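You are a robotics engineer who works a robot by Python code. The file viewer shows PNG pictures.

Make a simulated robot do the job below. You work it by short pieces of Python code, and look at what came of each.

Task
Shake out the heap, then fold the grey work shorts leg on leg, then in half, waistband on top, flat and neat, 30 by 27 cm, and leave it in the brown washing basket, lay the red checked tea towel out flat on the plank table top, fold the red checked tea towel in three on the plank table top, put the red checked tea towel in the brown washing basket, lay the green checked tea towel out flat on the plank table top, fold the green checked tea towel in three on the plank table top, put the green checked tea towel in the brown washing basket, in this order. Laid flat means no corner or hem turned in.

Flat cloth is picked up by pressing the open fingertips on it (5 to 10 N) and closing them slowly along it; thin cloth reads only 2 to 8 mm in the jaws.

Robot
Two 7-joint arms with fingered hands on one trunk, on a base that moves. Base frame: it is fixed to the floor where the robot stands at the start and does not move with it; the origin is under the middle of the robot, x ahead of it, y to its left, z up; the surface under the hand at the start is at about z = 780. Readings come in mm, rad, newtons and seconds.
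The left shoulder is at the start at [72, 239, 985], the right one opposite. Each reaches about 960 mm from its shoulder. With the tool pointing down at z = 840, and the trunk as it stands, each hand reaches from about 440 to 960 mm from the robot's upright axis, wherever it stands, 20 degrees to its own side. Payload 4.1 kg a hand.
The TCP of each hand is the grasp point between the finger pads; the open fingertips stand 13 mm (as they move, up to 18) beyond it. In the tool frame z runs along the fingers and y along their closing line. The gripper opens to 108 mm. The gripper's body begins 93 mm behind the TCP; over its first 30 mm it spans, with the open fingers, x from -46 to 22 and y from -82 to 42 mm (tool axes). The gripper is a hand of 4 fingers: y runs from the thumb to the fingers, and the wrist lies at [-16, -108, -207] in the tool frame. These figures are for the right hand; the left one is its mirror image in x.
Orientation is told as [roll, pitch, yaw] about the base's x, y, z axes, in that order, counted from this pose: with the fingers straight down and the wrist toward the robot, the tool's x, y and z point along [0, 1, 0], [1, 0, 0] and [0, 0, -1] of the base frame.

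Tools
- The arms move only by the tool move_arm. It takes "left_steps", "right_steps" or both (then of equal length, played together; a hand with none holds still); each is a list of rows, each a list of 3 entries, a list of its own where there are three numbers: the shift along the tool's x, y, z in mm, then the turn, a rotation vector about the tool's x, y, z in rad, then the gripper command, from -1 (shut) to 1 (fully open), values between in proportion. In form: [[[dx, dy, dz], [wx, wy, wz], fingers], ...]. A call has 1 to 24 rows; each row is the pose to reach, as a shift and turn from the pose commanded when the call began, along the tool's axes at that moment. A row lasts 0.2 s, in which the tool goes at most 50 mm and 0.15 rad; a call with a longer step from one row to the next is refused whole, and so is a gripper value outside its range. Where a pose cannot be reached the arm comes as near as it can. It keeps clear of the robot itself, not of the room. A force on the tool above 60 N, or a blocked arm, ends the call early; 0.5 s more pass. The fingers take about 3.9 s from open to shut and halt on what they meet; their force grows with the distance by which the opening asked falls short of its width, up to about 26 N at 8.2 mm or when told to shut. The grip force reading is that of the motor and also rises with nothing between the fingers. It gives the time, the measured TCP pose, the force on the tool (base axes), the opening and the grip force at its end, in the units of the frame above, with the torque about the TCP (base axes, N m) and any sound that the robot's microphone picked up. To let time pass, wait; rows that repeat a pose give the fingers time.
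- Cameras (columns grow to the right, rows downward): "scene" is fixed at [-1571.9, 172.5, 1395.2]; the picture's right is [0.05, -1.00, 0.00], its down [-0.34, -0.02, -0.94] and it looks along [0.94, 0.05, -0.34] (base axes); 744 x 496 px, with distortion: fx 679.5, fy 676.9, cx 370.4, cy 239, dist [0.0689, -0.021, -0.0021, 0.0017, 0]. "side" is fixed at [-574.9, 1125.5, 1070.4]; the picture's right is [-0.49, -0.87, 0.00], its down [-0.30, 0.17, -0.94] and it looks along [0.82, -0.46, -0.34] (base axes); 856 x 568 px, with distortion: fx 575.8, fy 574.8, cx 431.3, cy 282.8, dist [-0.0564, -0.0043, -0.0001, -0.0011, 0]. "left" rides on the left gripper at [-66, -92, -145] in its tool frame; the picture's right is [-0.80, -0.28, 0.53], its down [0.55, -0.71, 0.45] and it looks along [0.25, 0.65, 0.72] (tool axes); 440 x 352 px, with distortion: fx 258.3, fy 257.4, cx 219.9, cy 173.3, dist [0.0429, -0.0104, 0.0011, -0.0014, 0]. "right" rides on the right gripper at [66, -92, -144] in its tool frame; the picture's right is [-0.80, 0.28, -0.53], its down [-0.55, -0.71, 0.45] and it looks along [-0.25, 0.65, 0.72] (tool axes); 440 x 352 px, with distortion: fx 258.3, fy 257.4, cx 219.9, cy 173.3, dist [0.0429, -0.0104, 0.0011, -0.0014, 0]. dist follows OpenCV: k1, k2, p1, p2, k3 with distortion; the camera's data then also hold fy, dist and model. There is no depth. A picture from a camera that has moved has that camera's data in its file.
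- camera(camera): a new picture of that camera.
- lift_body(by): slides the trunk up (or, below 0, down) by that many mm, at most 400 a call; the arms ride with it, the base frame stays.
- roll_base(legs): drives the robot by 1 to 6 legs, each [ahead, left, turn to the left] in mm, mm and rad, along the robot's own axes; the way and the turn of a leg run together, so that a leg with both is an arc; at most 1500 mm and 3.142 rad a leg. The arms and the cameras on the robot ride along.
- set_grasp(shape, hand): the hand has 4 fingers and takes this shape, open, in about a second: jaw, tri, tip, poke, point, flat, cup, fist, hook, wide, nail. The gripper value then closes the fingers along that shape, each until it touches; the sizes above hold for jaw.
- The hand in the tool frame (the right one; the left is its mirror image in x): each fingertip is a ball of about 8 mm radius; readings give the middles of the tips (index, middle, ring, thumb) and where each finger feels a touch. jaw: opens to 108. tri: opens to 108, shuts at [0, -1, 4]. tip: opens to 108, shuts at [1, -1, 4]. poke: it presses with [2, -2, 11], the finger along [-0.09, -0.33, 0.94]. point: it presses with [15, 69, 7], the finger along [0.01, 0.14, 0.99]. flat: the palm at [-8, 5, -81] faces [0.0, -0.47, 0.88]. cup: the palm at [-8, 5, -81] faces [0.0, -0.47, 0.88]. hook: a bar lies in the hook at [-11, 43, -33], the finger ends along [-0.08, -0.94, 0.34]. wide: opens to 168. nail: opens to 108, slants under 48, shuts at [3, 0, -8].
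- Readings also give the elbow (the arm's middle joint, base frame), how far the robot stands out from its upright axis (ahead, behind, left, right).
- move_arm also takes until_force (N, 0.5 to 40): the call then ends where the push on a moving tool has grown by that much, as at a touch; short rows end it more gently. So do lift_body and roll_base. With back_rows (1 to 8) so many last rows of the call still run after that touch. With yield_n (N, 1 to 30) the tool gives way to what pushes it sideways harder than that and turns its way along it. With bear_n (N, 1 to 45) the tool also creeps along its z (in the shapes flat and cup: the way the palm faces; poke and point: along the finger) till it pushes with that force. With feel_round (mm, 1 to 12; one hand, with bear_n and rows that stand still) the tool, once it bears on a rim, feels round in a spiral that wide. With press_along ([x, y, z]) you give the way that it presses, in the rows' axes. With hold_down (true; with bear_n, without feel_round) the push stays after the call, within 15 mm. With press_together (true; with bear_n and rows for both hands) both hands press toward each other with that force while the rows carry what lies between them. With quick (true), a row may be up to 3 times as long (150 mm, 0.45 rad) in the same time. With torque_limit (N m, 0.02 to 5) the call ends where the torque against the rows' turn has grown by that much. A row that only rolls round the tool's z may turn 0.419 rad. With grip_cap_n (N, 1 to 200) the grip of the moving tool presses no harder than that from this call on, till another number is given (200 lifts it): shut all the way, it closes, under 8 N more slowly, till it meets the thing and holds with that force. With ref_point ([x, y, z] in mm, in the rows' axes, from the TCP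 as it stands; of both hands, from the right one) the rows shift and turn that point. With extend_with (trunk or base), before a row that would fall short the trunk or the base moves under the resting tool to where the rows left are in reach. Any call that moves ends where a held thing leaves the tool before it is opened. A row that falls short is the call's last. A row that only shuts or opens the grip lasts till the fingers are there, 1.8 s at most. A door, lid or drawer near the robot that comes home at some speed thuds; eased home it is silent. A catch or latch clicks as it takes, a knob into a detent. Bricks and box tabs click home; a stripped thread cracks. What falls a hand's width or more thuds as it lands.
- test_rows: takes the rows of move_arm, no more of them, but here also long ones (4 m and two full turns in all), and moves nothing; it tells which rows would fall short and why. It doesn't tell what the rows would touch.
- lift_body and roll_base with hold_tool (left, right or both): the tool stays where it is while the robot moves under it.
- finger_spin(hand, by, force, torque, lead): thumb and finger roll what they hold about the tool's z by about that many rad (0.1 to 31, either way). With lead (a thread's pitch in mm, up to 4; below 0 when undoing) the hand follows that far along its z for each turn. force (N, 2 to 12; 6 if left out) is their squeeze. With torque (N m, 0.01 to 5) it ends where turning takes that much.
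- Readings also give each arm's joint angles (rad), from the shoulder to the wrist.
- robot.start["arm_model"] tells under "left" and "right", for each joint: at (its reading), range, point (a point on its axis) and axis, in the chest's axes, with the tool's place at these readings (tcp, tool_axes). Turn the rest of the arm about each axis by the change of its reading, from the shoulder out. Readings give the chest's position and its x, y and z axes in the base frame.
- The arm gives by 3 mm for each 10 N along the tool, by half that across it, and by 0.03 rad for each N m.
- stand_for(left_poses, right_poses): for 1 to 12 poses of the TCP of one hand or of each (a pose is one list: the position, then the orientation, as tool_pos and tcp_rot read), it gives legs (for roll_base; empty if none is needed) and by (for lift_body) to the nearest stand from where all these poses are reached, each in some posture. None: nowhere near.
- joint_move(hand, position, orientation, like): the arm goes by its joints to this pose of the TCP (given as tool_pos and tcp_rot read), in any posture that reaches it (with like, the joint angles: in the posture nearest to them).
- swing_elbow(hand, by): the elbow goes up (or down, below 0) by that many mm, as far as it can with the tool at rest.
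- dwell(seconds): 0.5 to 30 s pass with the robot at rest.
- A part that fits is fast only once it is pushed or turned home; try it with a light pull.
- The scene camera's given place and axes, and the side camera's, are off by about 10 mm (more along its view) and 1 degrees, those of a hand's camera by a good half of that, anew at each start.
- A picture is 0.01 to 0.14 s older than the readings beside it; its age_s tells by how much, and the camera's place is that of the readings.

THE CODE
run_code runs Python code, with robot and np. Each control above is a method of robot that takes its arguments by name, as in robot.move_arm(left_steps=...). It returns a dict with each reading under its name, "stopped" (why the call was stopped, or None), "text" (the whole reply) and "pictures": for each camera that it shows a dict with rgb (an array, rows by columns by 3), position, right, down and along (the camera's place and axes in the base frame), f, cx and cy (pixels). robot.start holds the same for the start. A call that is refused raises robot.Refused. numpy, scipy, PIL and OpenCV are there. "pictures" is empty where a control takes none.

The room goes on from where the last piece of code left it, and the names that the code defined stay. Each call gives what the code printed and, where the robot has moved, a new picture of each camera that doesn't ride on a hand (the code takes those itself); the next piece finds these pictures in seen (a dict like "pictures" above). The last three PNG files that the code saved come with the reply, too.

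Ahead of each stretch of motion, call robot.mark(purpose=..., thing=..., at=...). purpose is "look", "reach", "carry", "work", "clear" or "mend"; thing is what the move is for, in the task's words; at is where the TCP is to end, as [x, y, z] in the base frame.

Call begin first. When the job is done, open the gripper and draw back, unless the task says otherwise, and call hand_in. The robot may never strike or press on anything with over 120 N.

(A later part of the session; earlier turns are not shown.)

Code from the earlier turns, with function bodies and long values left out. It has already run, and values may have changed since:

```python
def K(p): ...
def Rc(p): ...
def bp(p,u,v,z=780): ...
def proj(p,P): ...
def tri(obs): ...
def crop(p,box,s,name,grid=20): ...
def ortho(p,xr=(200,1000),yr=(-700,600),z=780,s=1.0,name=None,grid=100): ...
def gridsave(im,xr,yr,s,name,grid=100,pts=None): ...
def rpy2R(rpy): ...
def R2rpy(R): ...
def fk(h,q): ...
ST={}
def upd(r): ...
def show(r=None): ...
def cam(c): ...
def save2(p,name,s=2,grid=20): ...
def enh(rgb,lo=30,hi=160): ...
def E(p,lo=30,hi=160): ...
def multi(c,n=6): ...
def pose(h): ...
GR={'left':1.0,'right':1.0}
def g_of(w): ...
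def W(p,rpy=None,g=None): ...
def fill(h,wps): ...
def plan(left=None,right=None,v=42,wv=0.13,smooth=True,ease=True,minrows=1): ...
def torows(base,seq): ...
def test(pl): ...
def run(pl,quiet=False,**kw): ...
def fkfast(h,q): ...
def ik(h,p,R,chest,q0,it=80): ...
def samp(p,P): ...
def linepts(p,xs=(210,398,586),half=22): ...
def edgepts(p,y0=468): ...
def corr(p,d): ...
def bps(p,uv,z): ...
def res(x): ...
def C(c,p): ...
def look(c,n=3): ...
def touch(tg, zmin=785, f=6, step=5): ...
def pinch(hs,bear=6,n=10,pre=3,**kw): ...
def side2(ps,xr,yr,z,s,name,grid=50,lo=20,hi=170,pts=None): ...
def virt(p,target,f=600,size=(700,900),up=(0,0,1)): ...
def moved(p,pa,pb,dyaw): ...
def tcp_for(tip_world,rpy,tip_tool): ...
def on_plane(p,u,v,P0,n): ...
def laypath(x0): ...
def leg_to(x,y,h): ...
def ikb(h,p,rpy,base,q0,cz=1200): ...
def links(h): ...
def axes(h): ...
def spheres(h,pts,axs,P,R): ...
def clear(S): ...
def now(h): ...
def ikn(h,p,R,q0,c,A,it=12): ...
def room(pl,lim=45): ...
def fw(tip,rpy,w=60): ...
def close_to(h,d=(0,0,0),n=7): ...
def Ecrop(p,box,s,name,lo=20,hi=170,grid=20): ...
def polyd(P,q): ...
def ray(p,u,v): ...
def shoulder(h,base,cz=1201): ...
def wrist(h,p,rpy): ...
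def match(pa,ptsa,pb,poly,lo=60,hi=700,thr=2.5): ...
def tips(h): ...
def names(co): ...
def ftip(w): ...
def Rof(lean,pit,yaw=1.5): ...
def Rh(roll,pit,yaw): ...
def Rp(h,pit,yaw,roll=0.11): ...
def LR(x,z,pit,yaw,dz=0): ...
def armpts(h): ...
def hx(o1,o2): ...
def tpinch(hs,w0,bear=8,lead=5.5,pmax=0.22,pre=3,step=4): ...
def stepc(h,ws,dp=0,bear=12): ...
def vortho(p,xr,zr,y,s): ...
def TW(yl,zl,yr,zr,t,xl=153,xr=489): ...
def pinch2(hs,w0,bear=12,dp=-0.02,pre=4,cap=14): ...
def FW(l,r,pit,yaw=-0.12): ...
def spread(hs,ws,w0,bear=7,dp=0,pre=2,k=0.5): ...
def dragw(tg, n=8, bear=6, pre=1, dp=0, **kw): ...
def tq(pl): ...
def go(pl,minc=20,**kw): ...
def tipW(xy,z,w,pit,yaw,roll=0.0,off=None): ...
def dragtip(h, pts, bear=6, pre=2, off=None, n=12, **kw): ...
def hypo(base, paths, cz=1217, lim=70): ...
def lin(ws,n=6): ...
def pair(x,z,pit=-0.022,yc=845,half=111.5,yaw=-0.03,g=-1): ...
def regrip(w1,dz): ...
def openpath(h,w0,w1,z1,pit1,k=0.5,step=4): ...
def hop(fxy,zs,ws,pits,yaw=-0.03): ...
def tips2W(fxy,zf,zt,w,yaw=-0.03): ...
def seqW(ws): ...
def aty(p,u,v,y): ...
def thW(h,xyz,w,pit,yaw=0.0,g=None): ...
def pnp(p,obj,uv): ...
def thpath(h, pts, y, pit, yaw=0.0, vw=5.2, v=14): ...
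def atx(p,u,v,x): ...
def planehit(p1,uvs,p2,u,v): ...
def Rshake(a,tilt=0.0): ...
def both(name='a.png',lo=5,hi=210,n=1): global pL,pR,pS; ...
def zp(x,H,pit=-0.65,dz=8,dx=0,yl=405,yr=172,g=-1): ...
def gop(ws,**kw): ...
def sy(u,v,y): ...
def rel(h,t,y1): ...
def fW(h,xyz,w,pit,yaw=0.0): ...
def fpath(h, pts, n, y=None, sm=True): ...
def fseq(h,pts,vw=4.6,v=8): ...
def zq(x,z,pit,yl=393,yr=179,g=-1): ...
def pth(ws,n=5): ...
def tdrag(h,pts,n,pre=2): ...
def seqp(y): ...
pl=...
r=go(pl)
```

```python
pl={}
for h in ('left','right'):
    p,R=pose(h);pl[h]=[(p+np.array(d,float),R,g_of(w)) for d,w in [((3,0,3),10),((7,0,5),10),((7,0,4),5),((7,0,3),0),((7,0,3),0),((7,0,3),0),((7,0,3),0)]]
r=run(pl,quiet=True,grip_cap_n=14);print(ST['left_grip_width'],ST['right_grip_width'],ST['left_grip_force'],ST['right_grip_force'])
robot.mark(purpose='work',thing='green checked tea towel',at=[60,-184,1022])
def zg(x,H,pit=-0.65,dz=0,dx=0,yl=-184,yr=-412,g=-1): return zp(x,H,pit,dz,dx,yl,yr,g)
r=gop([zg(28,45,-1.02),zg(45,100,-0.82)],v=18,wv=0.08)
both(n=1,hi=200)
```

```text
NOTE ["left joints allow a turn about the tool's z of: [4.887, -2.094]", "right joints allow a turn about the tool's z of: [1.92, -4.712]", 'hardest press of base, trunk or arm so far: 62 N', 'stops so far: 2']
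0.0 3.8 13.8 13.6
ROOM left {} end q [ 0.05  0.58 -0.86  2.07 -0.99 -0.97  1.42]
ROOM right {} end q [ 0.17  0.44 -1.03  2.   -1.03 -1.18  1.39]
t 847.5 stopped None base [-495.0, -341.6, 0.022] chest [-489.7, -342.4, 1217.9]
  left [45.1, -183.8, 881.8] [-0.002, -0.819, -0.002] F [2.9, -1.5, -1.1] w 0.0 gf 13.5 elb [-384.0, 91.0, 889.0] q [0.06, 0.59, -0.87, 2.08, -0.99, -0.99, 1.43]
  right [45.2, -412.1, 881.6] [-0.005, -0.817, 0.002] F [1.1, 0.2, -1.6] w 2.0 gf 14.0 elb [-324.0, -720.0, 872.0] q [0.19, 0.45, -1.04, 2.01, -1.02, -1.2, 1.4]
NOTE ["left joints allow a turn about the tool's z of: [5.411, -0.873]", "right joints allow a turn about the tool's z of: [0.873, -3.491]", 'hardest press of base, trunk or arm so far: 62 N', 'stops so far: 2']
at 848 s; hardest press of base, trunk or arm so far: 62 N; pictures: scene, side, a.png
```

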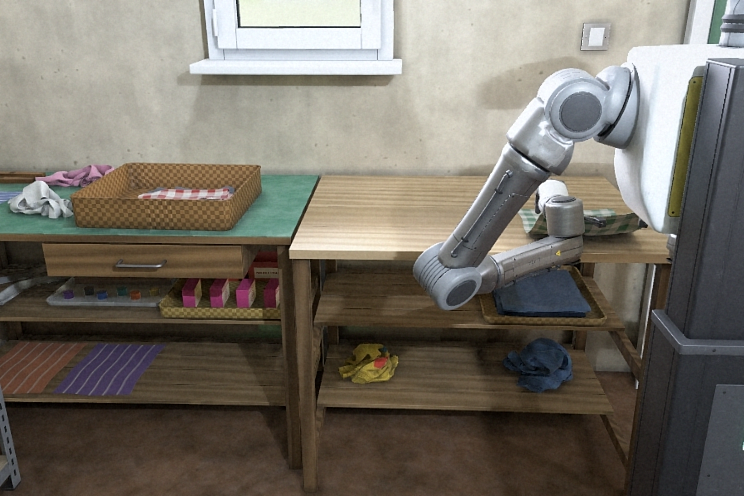

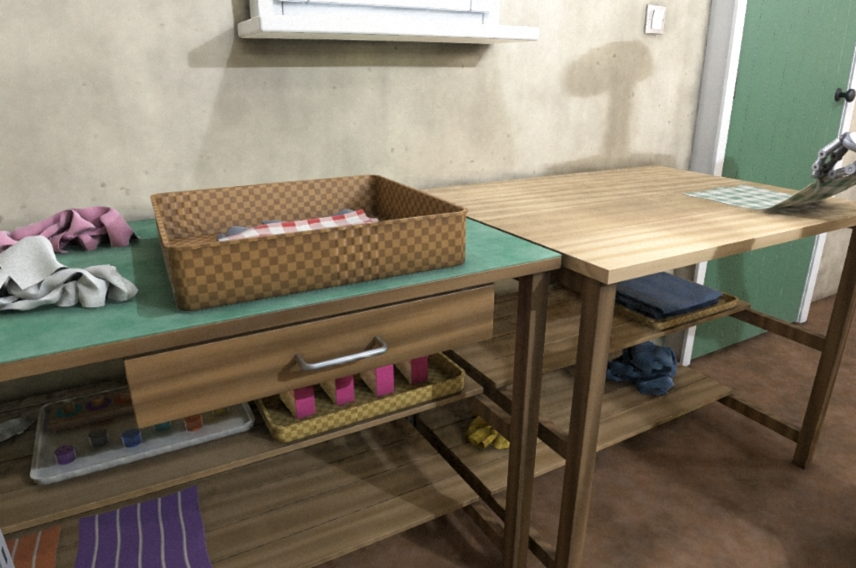

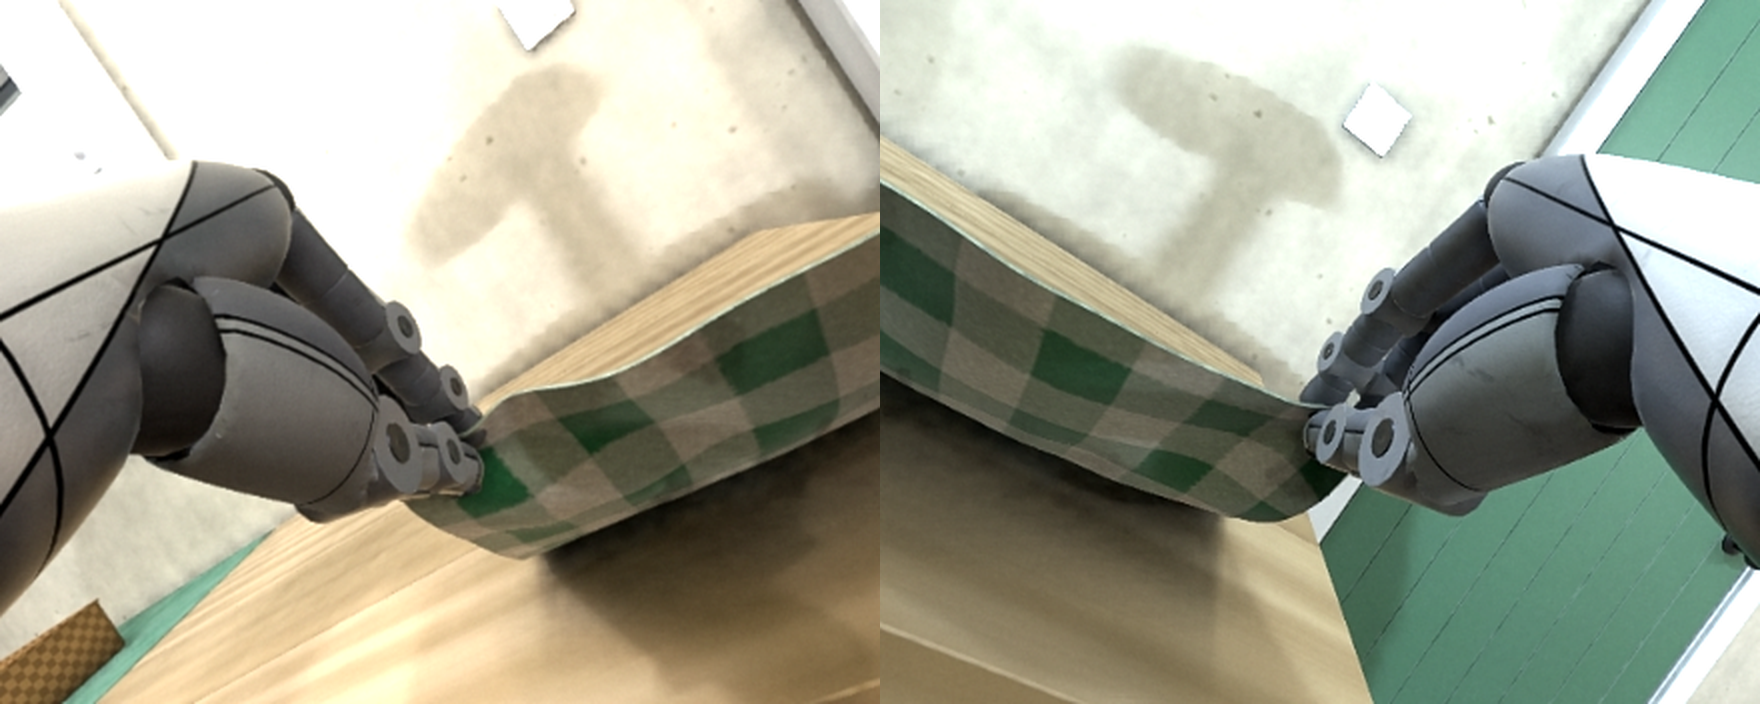

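```python
r=gop([zg(62,170,-0.7),zg(75,245,-0.65)],v=20,wv=0.08,quiet=True)
b=ST['robot x, y, heading'];upd(robot.roll_base(legs=[leg_to(b[0]-58,b[1],b[2])]));show()
both(n=1,hi=200);pC=look('scene',3);Ecrop(pC,(480,130,700,280),6,'b.png',5,240);Ecrop(look('side',3),(696,100,856,240),8,'c.png',5,240)
```

```text
ROOM left {} end q [ 0.41  0.58 -0.77  2.4  -0.36 -1.49  1.  ]
ROOM right {} end q [ 0.48  0.33 -0.86  2.3  -0.53 -1.62  0.93]
NOTE ["left joints allow a turn about the tool's z of: [5.76, -0.698]", "right joints allow a turn about the tool's z of: [0.698, -5.934]", 'hardest press of base, trunk or arm so far: 62 N', 'stops so far: 2']
t 852.2 stopped None base [-551.7, -342.4, 0.016] chest [-545.2, -342.3, 1218.0]
  left [18.5, -184.2, 1026.3] [0.009, -0.649, -0.002] F [2.1, 0.7, 0.9] w 0.0 gf 14.3 elb [-306.0, 71.9, 922.0] q [0.41, 0.56, -0.78, 2.41, -0.38, -1.51, 0.97]
  right [18.6, -412.6, 1026.1] [0.0, -0.651, 0.005] F [0.9, 0.9, -1.5] w 1.3 gf 14.3 elb [-270.0, -668.0, 902.0] q [0.48, 0.34, -0.87, 2.31, -0.52, -1.62, 0.93]
at 854 s; hardest press of base, trunk or arm so far: 62 N; pictures: scene, side, a.png, b.png, c.png
```

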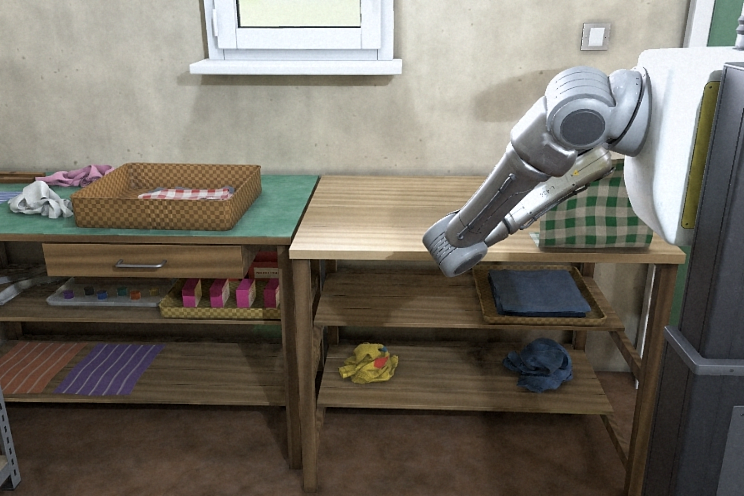

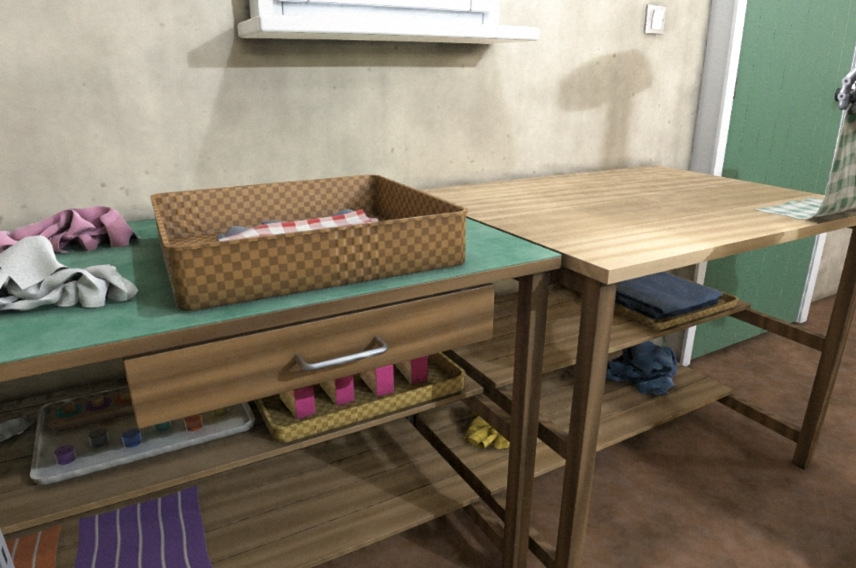

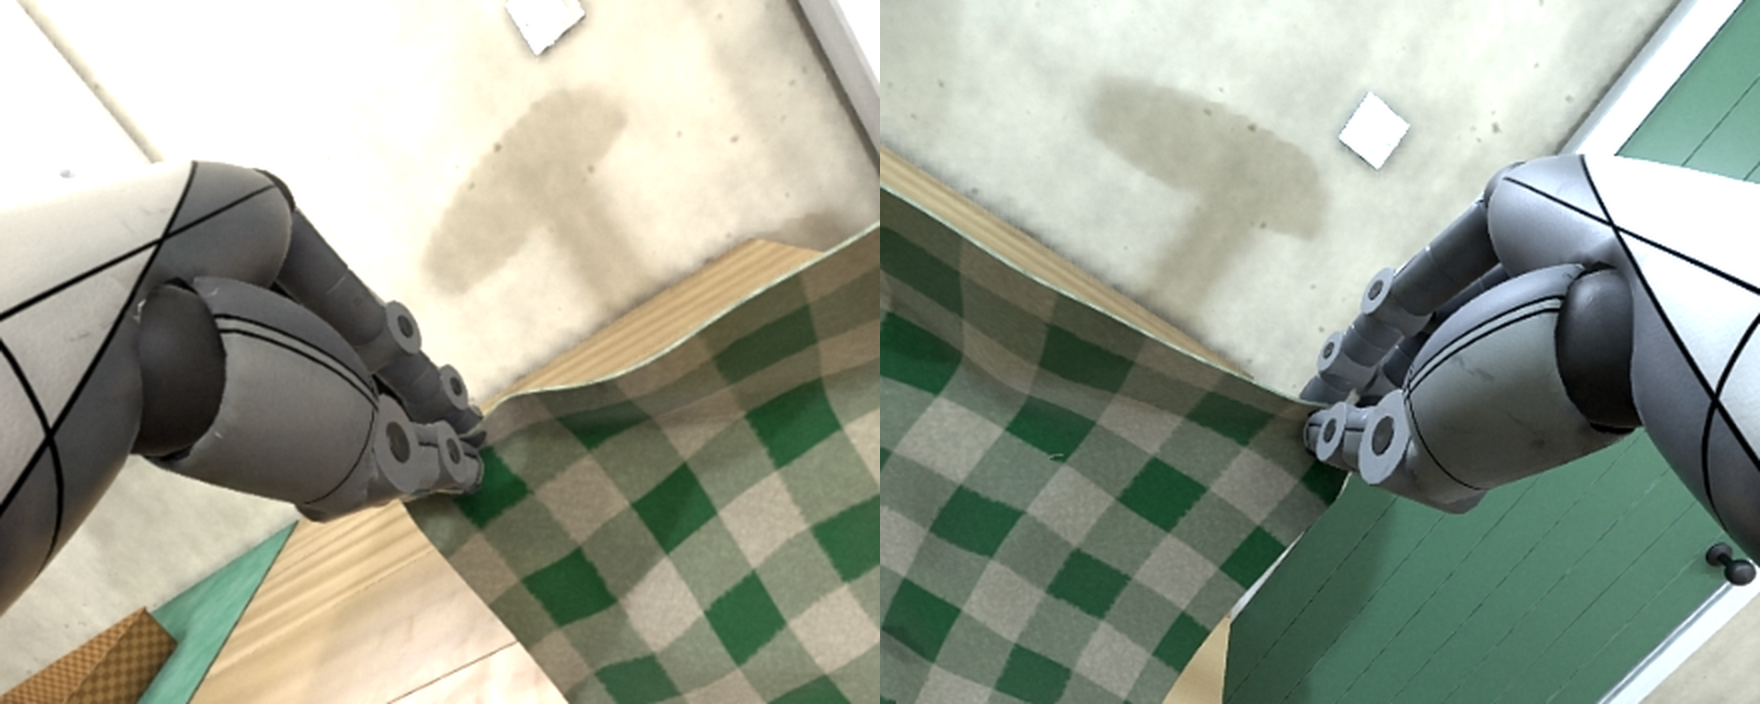

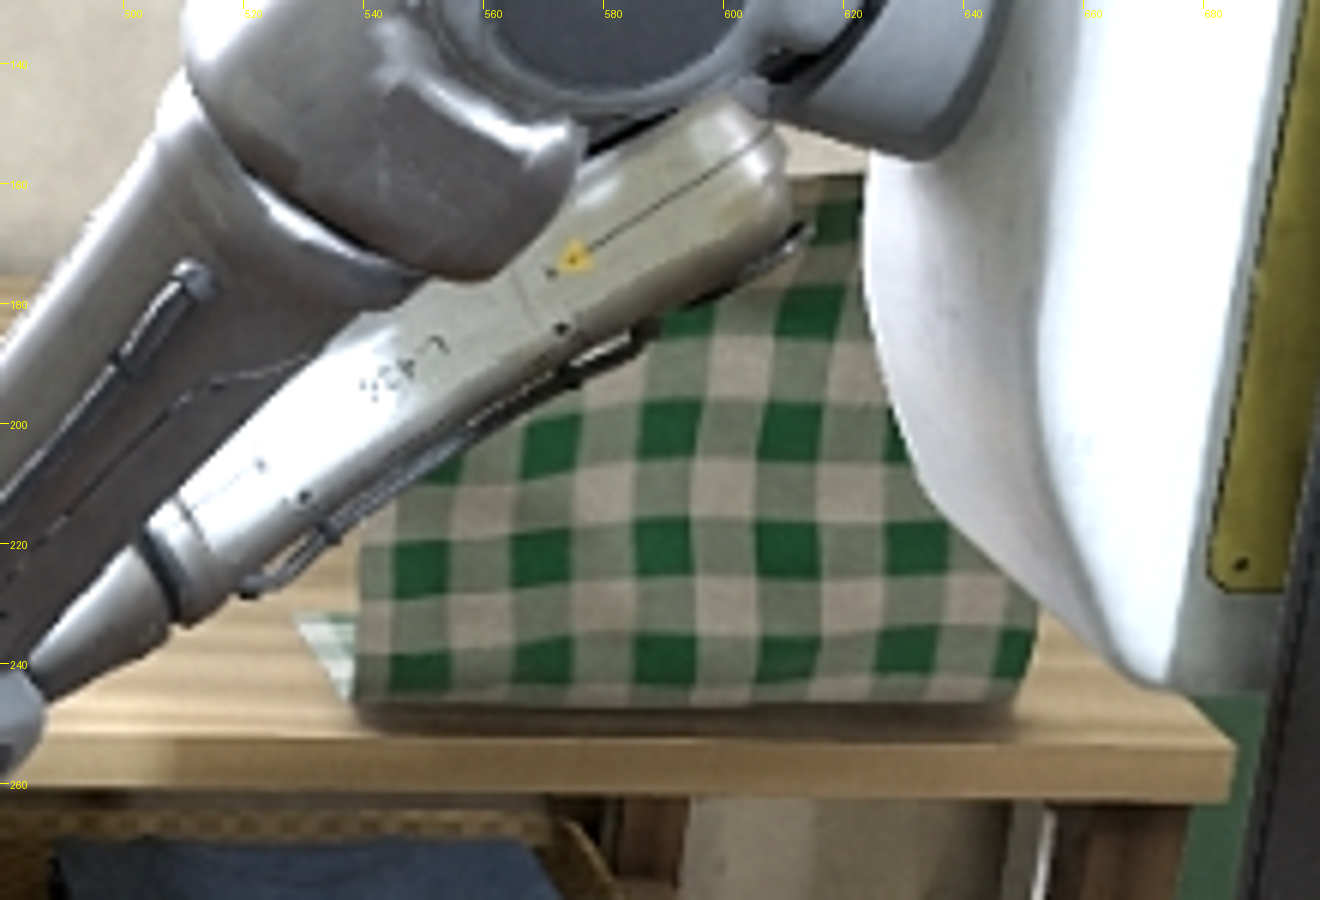

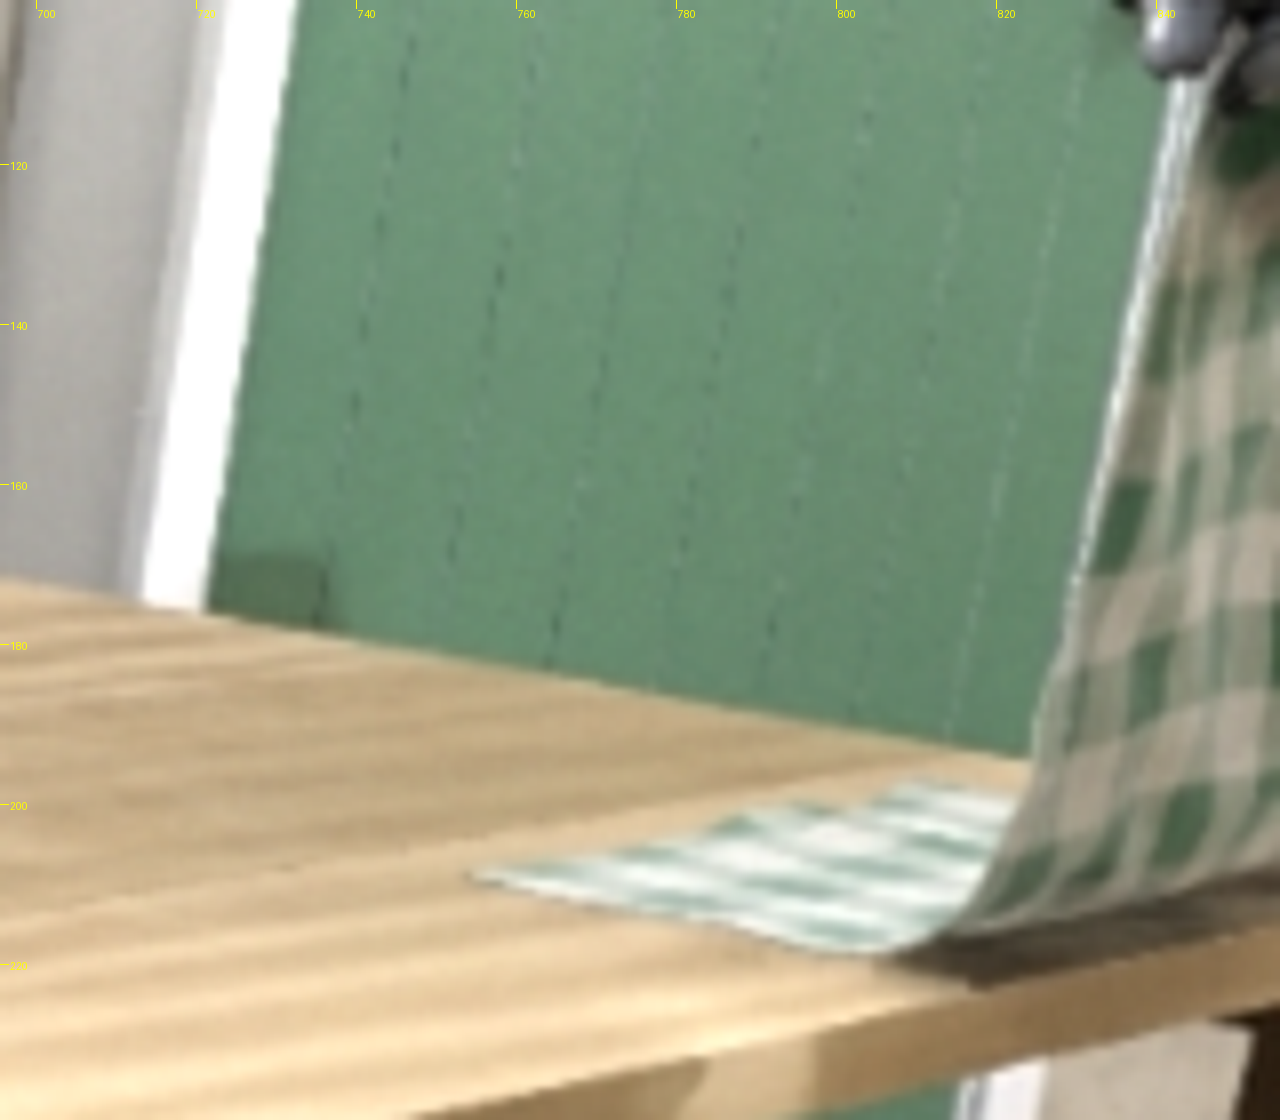

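```python
pS=look('side',3)
for u,v in [(667,190.3),(803,220.5),(754.5,209)]: print(aty(pS,u+5,v+2,-161),bp(pS,u+5,v+2,784).round(0))
robot.mark(purpose='work',thing='green checked tea towel',at=[186,-184,906])
r=gop([zg(58,243,-0.6),zg(100,219,-0.55),zg(138,173,-0.5)],v=16)
both(n=1,hi=200);pC=look('scene',3);Ecrop(pC,(480,150,700,280),6,'b.png',5,240);Ecrop(look('side',3),(696,120,856,240),8,'c.png',5,240)
```

```text
[ 413. -161.  783.] [ 411. -158.  784.]
[  52. -161.  781.] [  47. -150.  784.]
[ 166. -161.  783.] [ 164. -158.  784.]
ROOM left {} end q [ 0.53  0.53 -0.71  1.98 -0.15 -1.26  1.  ]
ROOM right {} end q [ 0.57  0.34 -0.75  1.91 -0.28 -1.37  0.99]
t 856.5 stopped None base [-551.6, -342.4, 0.016] chest [-544.5, -342.3, 1218.5]
  left [137.2, -183.7, 955.3] [0.002, -0.499, 0.0] F [-0.7, -1.6, 1.8] w 0.0 gf 13.7 elb [-266.0, 54.0, 938.0] q [0.52, 0.52, -0.7, 2.0, -0.16, -1.28, 0.98]
  right [138.1, -411.8, 955.6] [0.0, -0.504, 0.0] F [-0.5, 1.3, 0.0] w 1.6 gf 14.3 elb [-238.0, -662.0, 922.0] q [0.56, 0.34, -0.74, 1.92, -0.29, -1.37, 0.99]
NOTE ["left joints allow a turn about the tool's z of: [5.411, -0.698]", "right joints allow a turn about the tool's z of: [0.698, -5.585]", 'hardest press of base, trunk or arm so far: 62 N', 'stops so far: 2']
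at 857 s; hardest press of base, trunk or arm so far: 62 N; pictures: scene, side, a.png, b.png, c.png
```

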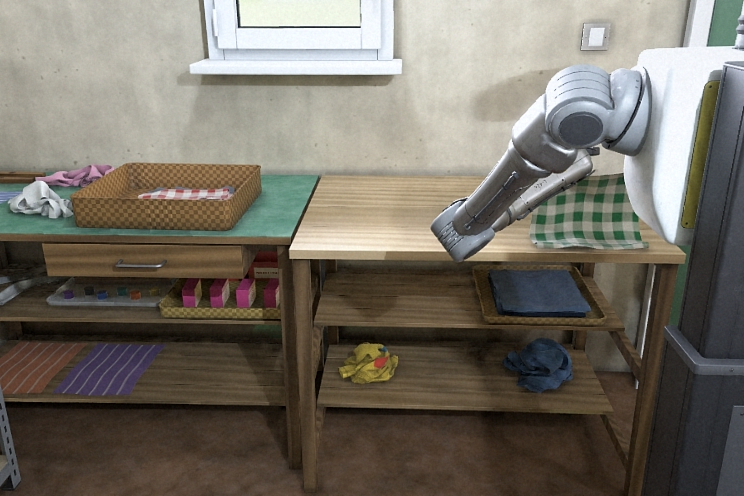

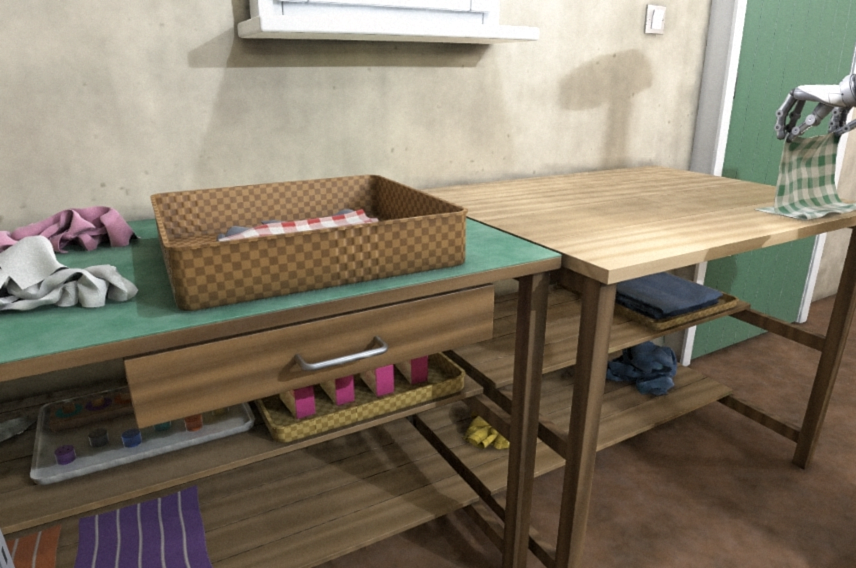

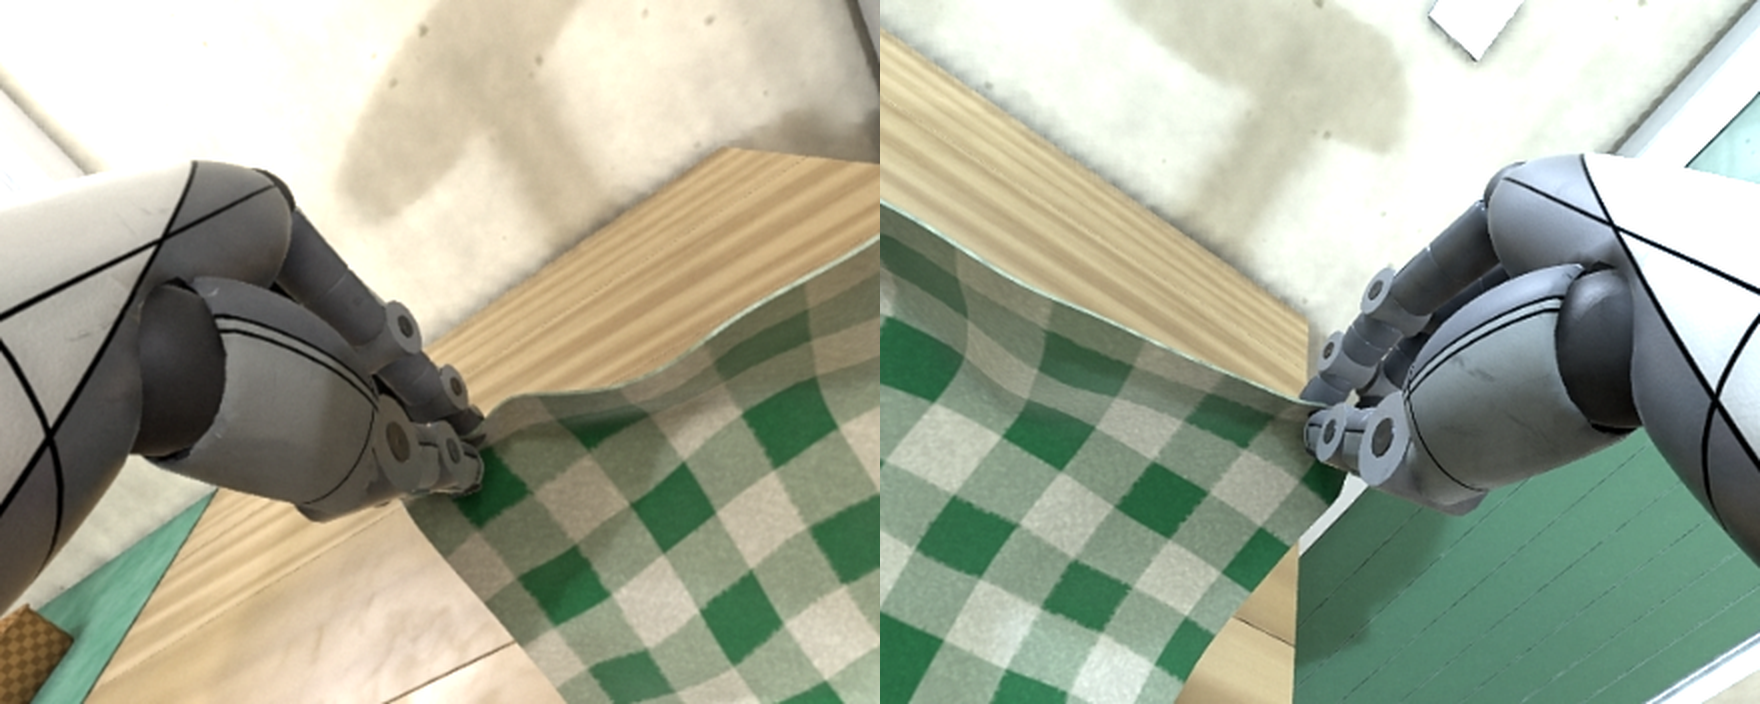

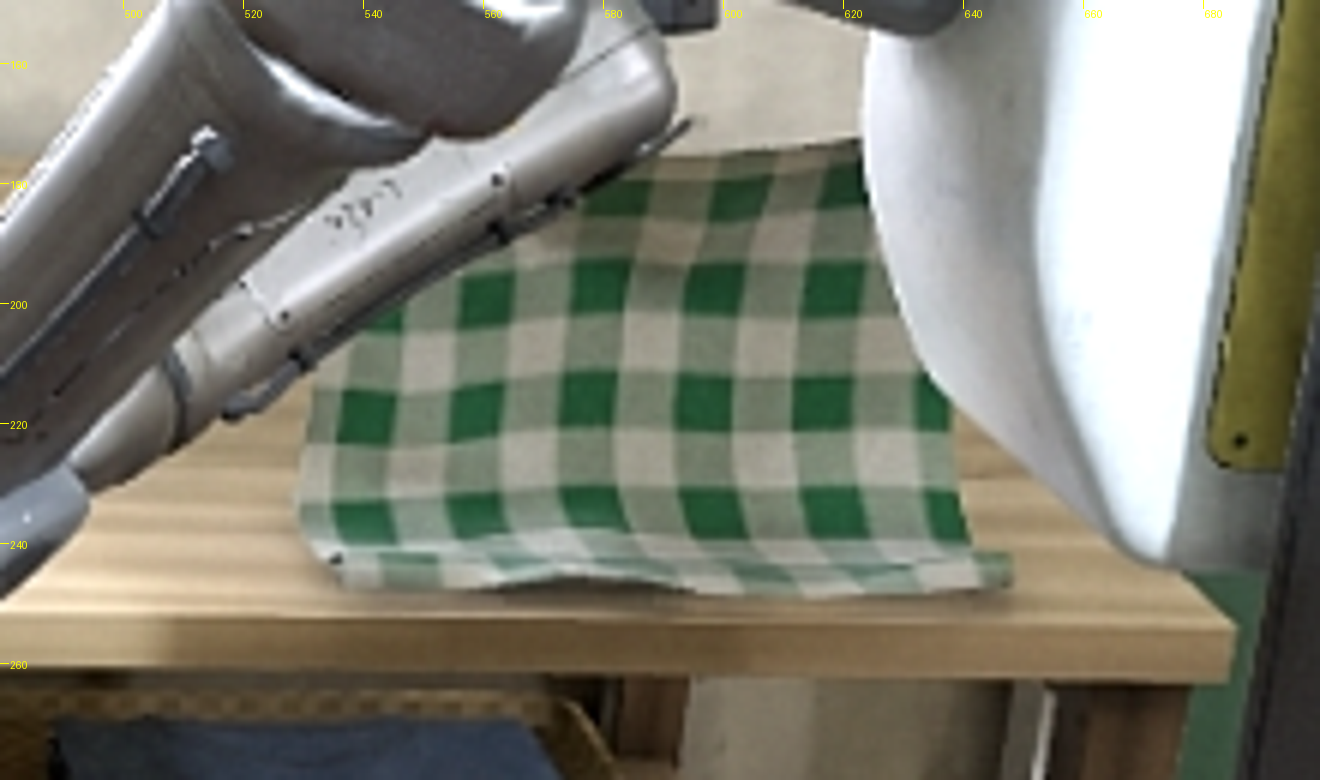

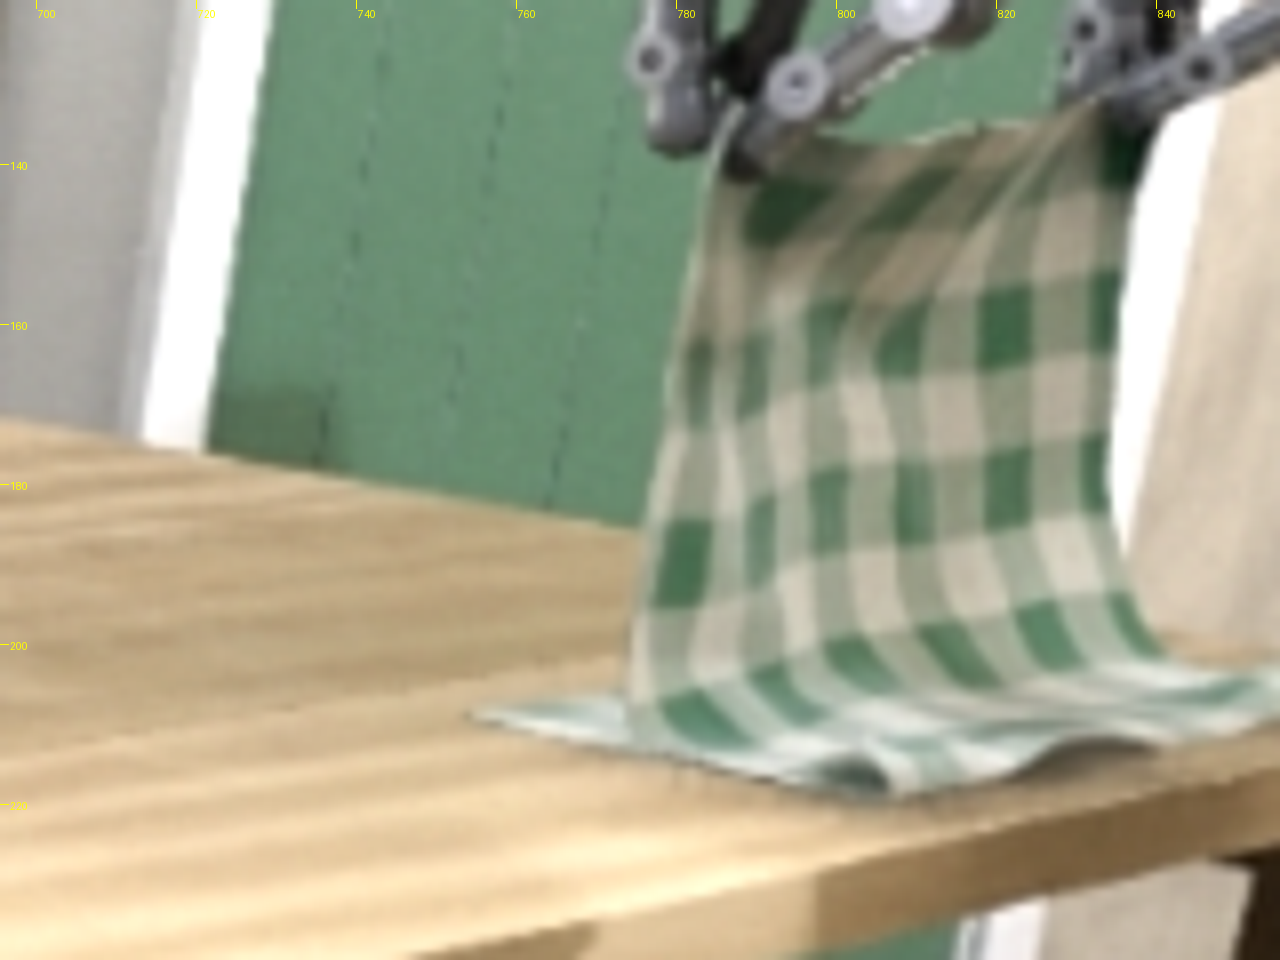

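```python
r=gop([zg(163,146,-0.45),zg(184,123,-0.45)],v=14)
both(n=1,hi=200);pC=look('scene',3);Ecrop(pC,(480,150,700,280),6,'b.png',5,240);pS=look('side',4);Ecrop(pS,(726,140,856,240),10,'c.png',5,240)
```

```text
ROOM left {} end q [ 0.56  0.48 -0.71  1.75 -0.13 -1.12  1.  ]
ROOM right {} end q [ 0.6   0.32 -0.74  1.69 -0.25 -1.22  1.02]
t 859.0 stopped None base [-551.6, -342.4, 0.016] chest [-544.1, -342.3, 1217.9]
  left [184.4, -184.4, 904.9] [0.0, -0.45, 0.002] F [1.8, -1.1, 0.3] w 0.0 gf 14.1 elb [-251.0, 38.0, 940.0] q [0.56, 0.48, -0.71, 1.76, -0.13, -1.13, 1.0]
  right [182.9, -411.5, 905.6] [0.005, -0.449, -0.002] F [-0.8, 0.8, 0.0] w 0.0 gf 14.1 elb [-229.0, -651.0, 925.0] q [0.59, 0.32, -0.73, 1.7, -0.25, -1.22, 1.01]
NOTE ["left joints allow a turn about the tool's z of: [1.396, -0.873]", "right joints allow a turn about the tool's z of: [0.873, -5.236]", 'hardest press of base, trunk or arm so far: 62 N', 'stops so far: 2']
at 859 s; hardest press of base, trunk or arm so far: 62 N; pictures: scene, side, a.png, b.png, c.png
```

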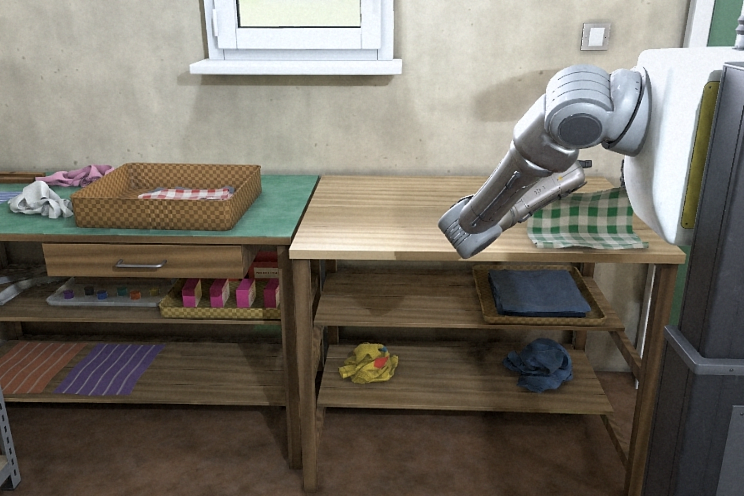

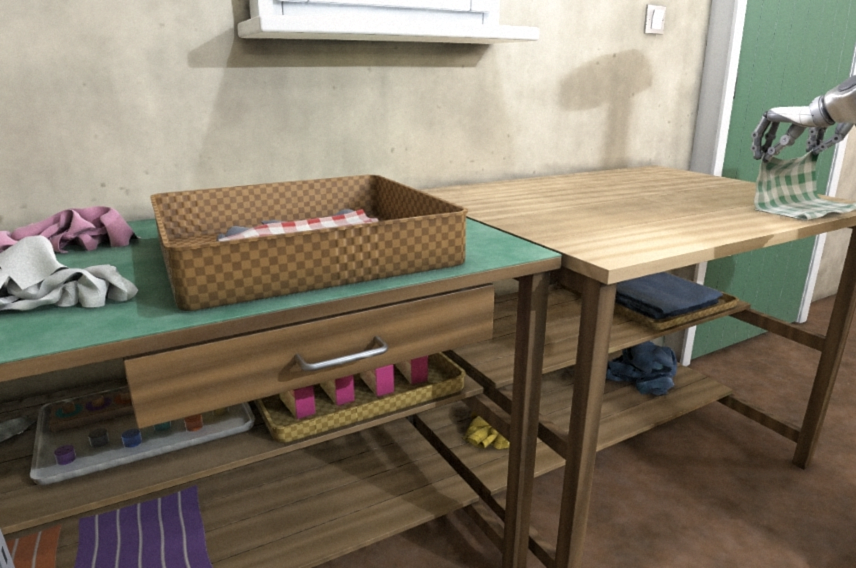

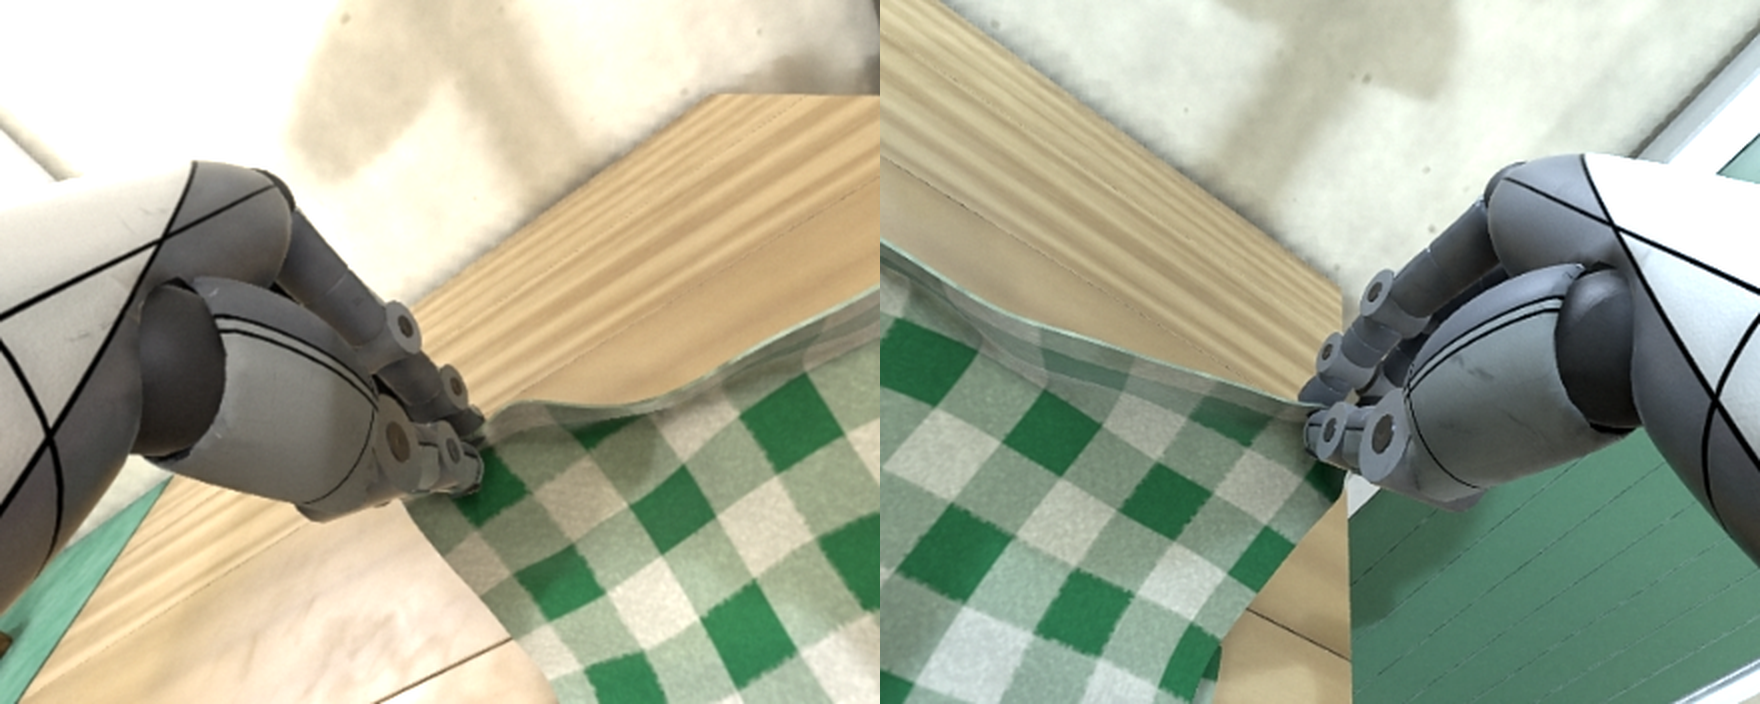

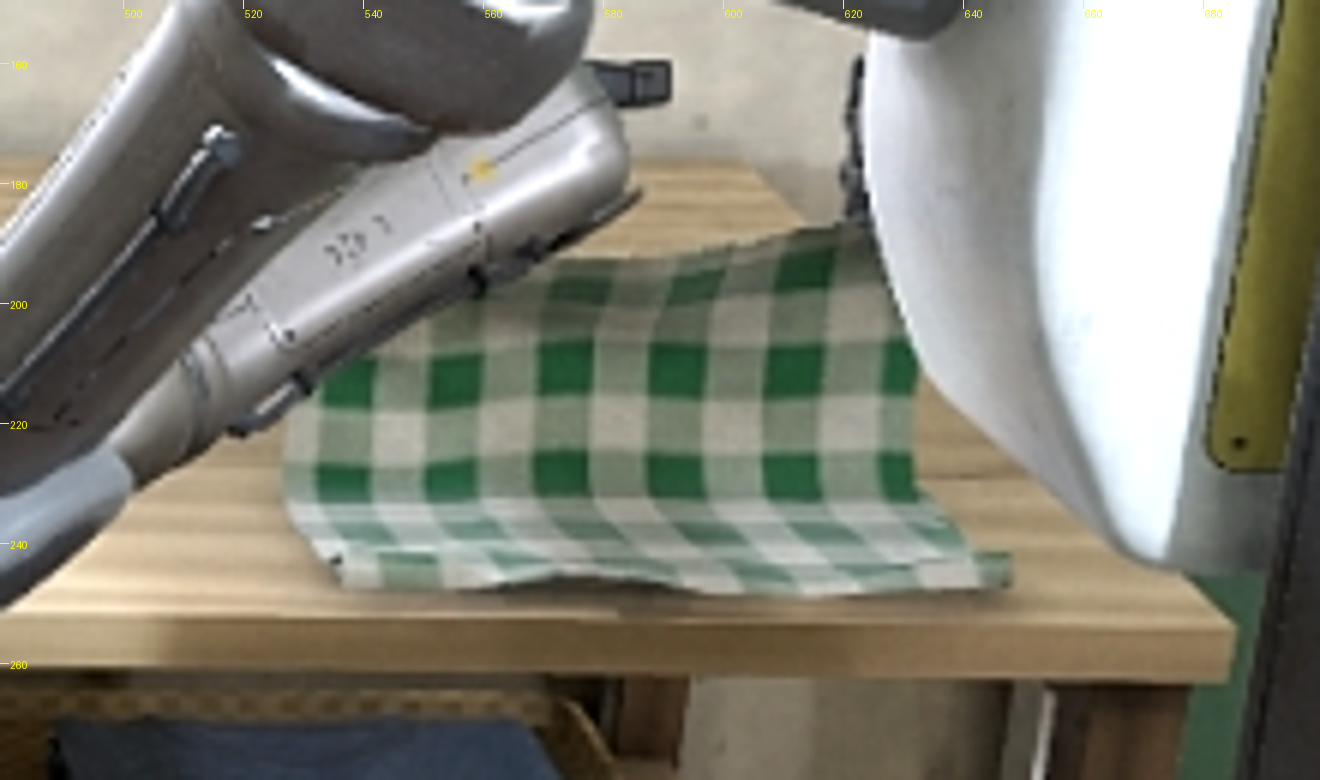

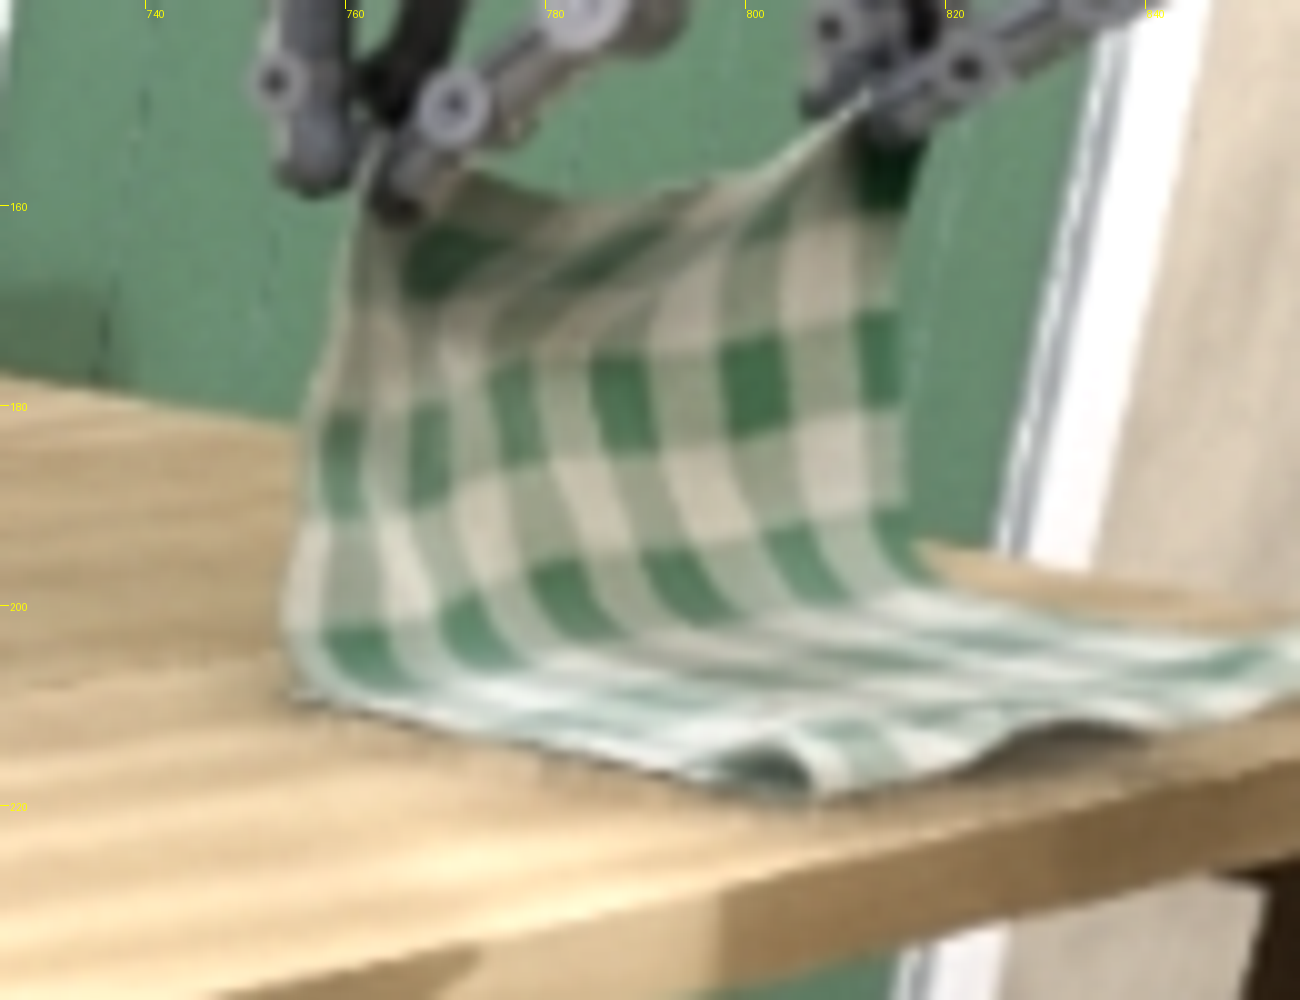

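```python
robot.mark(purpose='work',thing='green checked tea towel',at=[65,-184,817])
r=gop([zg(157,122,-0.55),zg(127,111,-0.65),zg(97,89,-0.75),zg(77,60,-0.85),zg(66,35,-0.9)],v=14)
both(n=1,hi=200);pS=look('side',4);Ecrop(pS,(726,160,856,240),10,'c.png',5,240);print(tips('left')[3],tips('right')[3])
```

```text
ROOM left {} end q [ 0.07  0.4  -0.66  1.66 -1.31 -0.65  1.72]
ROOM right {} end q [ 0.19  0.35 -0.88  1.61 -1.25 -0.91  1.69]
t 862.1 stopped None base [-551.6, -342.4, 0.016] chest [-545.9, -342.4, 1218.1]
  left [65.6, -184.2, 816.7] [-0.002, -0.902, -0.004] F [2.1, -1.9, 2.3] w 0.0 gf 13.9 elb [-430.0, 34.0, 863.0] q [0.08, 0.41, -0.68, 1.66, -1.31, -0.66, 1.72]
  right [66.2, -412.4, 816.7] [-0.005, -0.895, 0.004] F [1.0, 2.9, -0.6] w 0.0 gf 13.8 elb [-374.0, -687.0, 863.0] q [0.2, 0.36, -0.89, 1.62, -1.24, -0.92, 1.68]
NOTE ["left joints allow a turn about the tool's z of: [2.618, -1.047]", "right joints allow a turn about the tool's z of: [1.047, -5.76]", 'hardest press of base, trunk or arm so far: 62 N', 'stops so far: 2']
[  66.22103746 -185.41389145  808.30293027] [  66.24282386 -410.1113391   813.06954584]
at 862 s; hardest press of base, trunk or arm so far: 62 N; pictures: scene, side, a.png, c.png
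```

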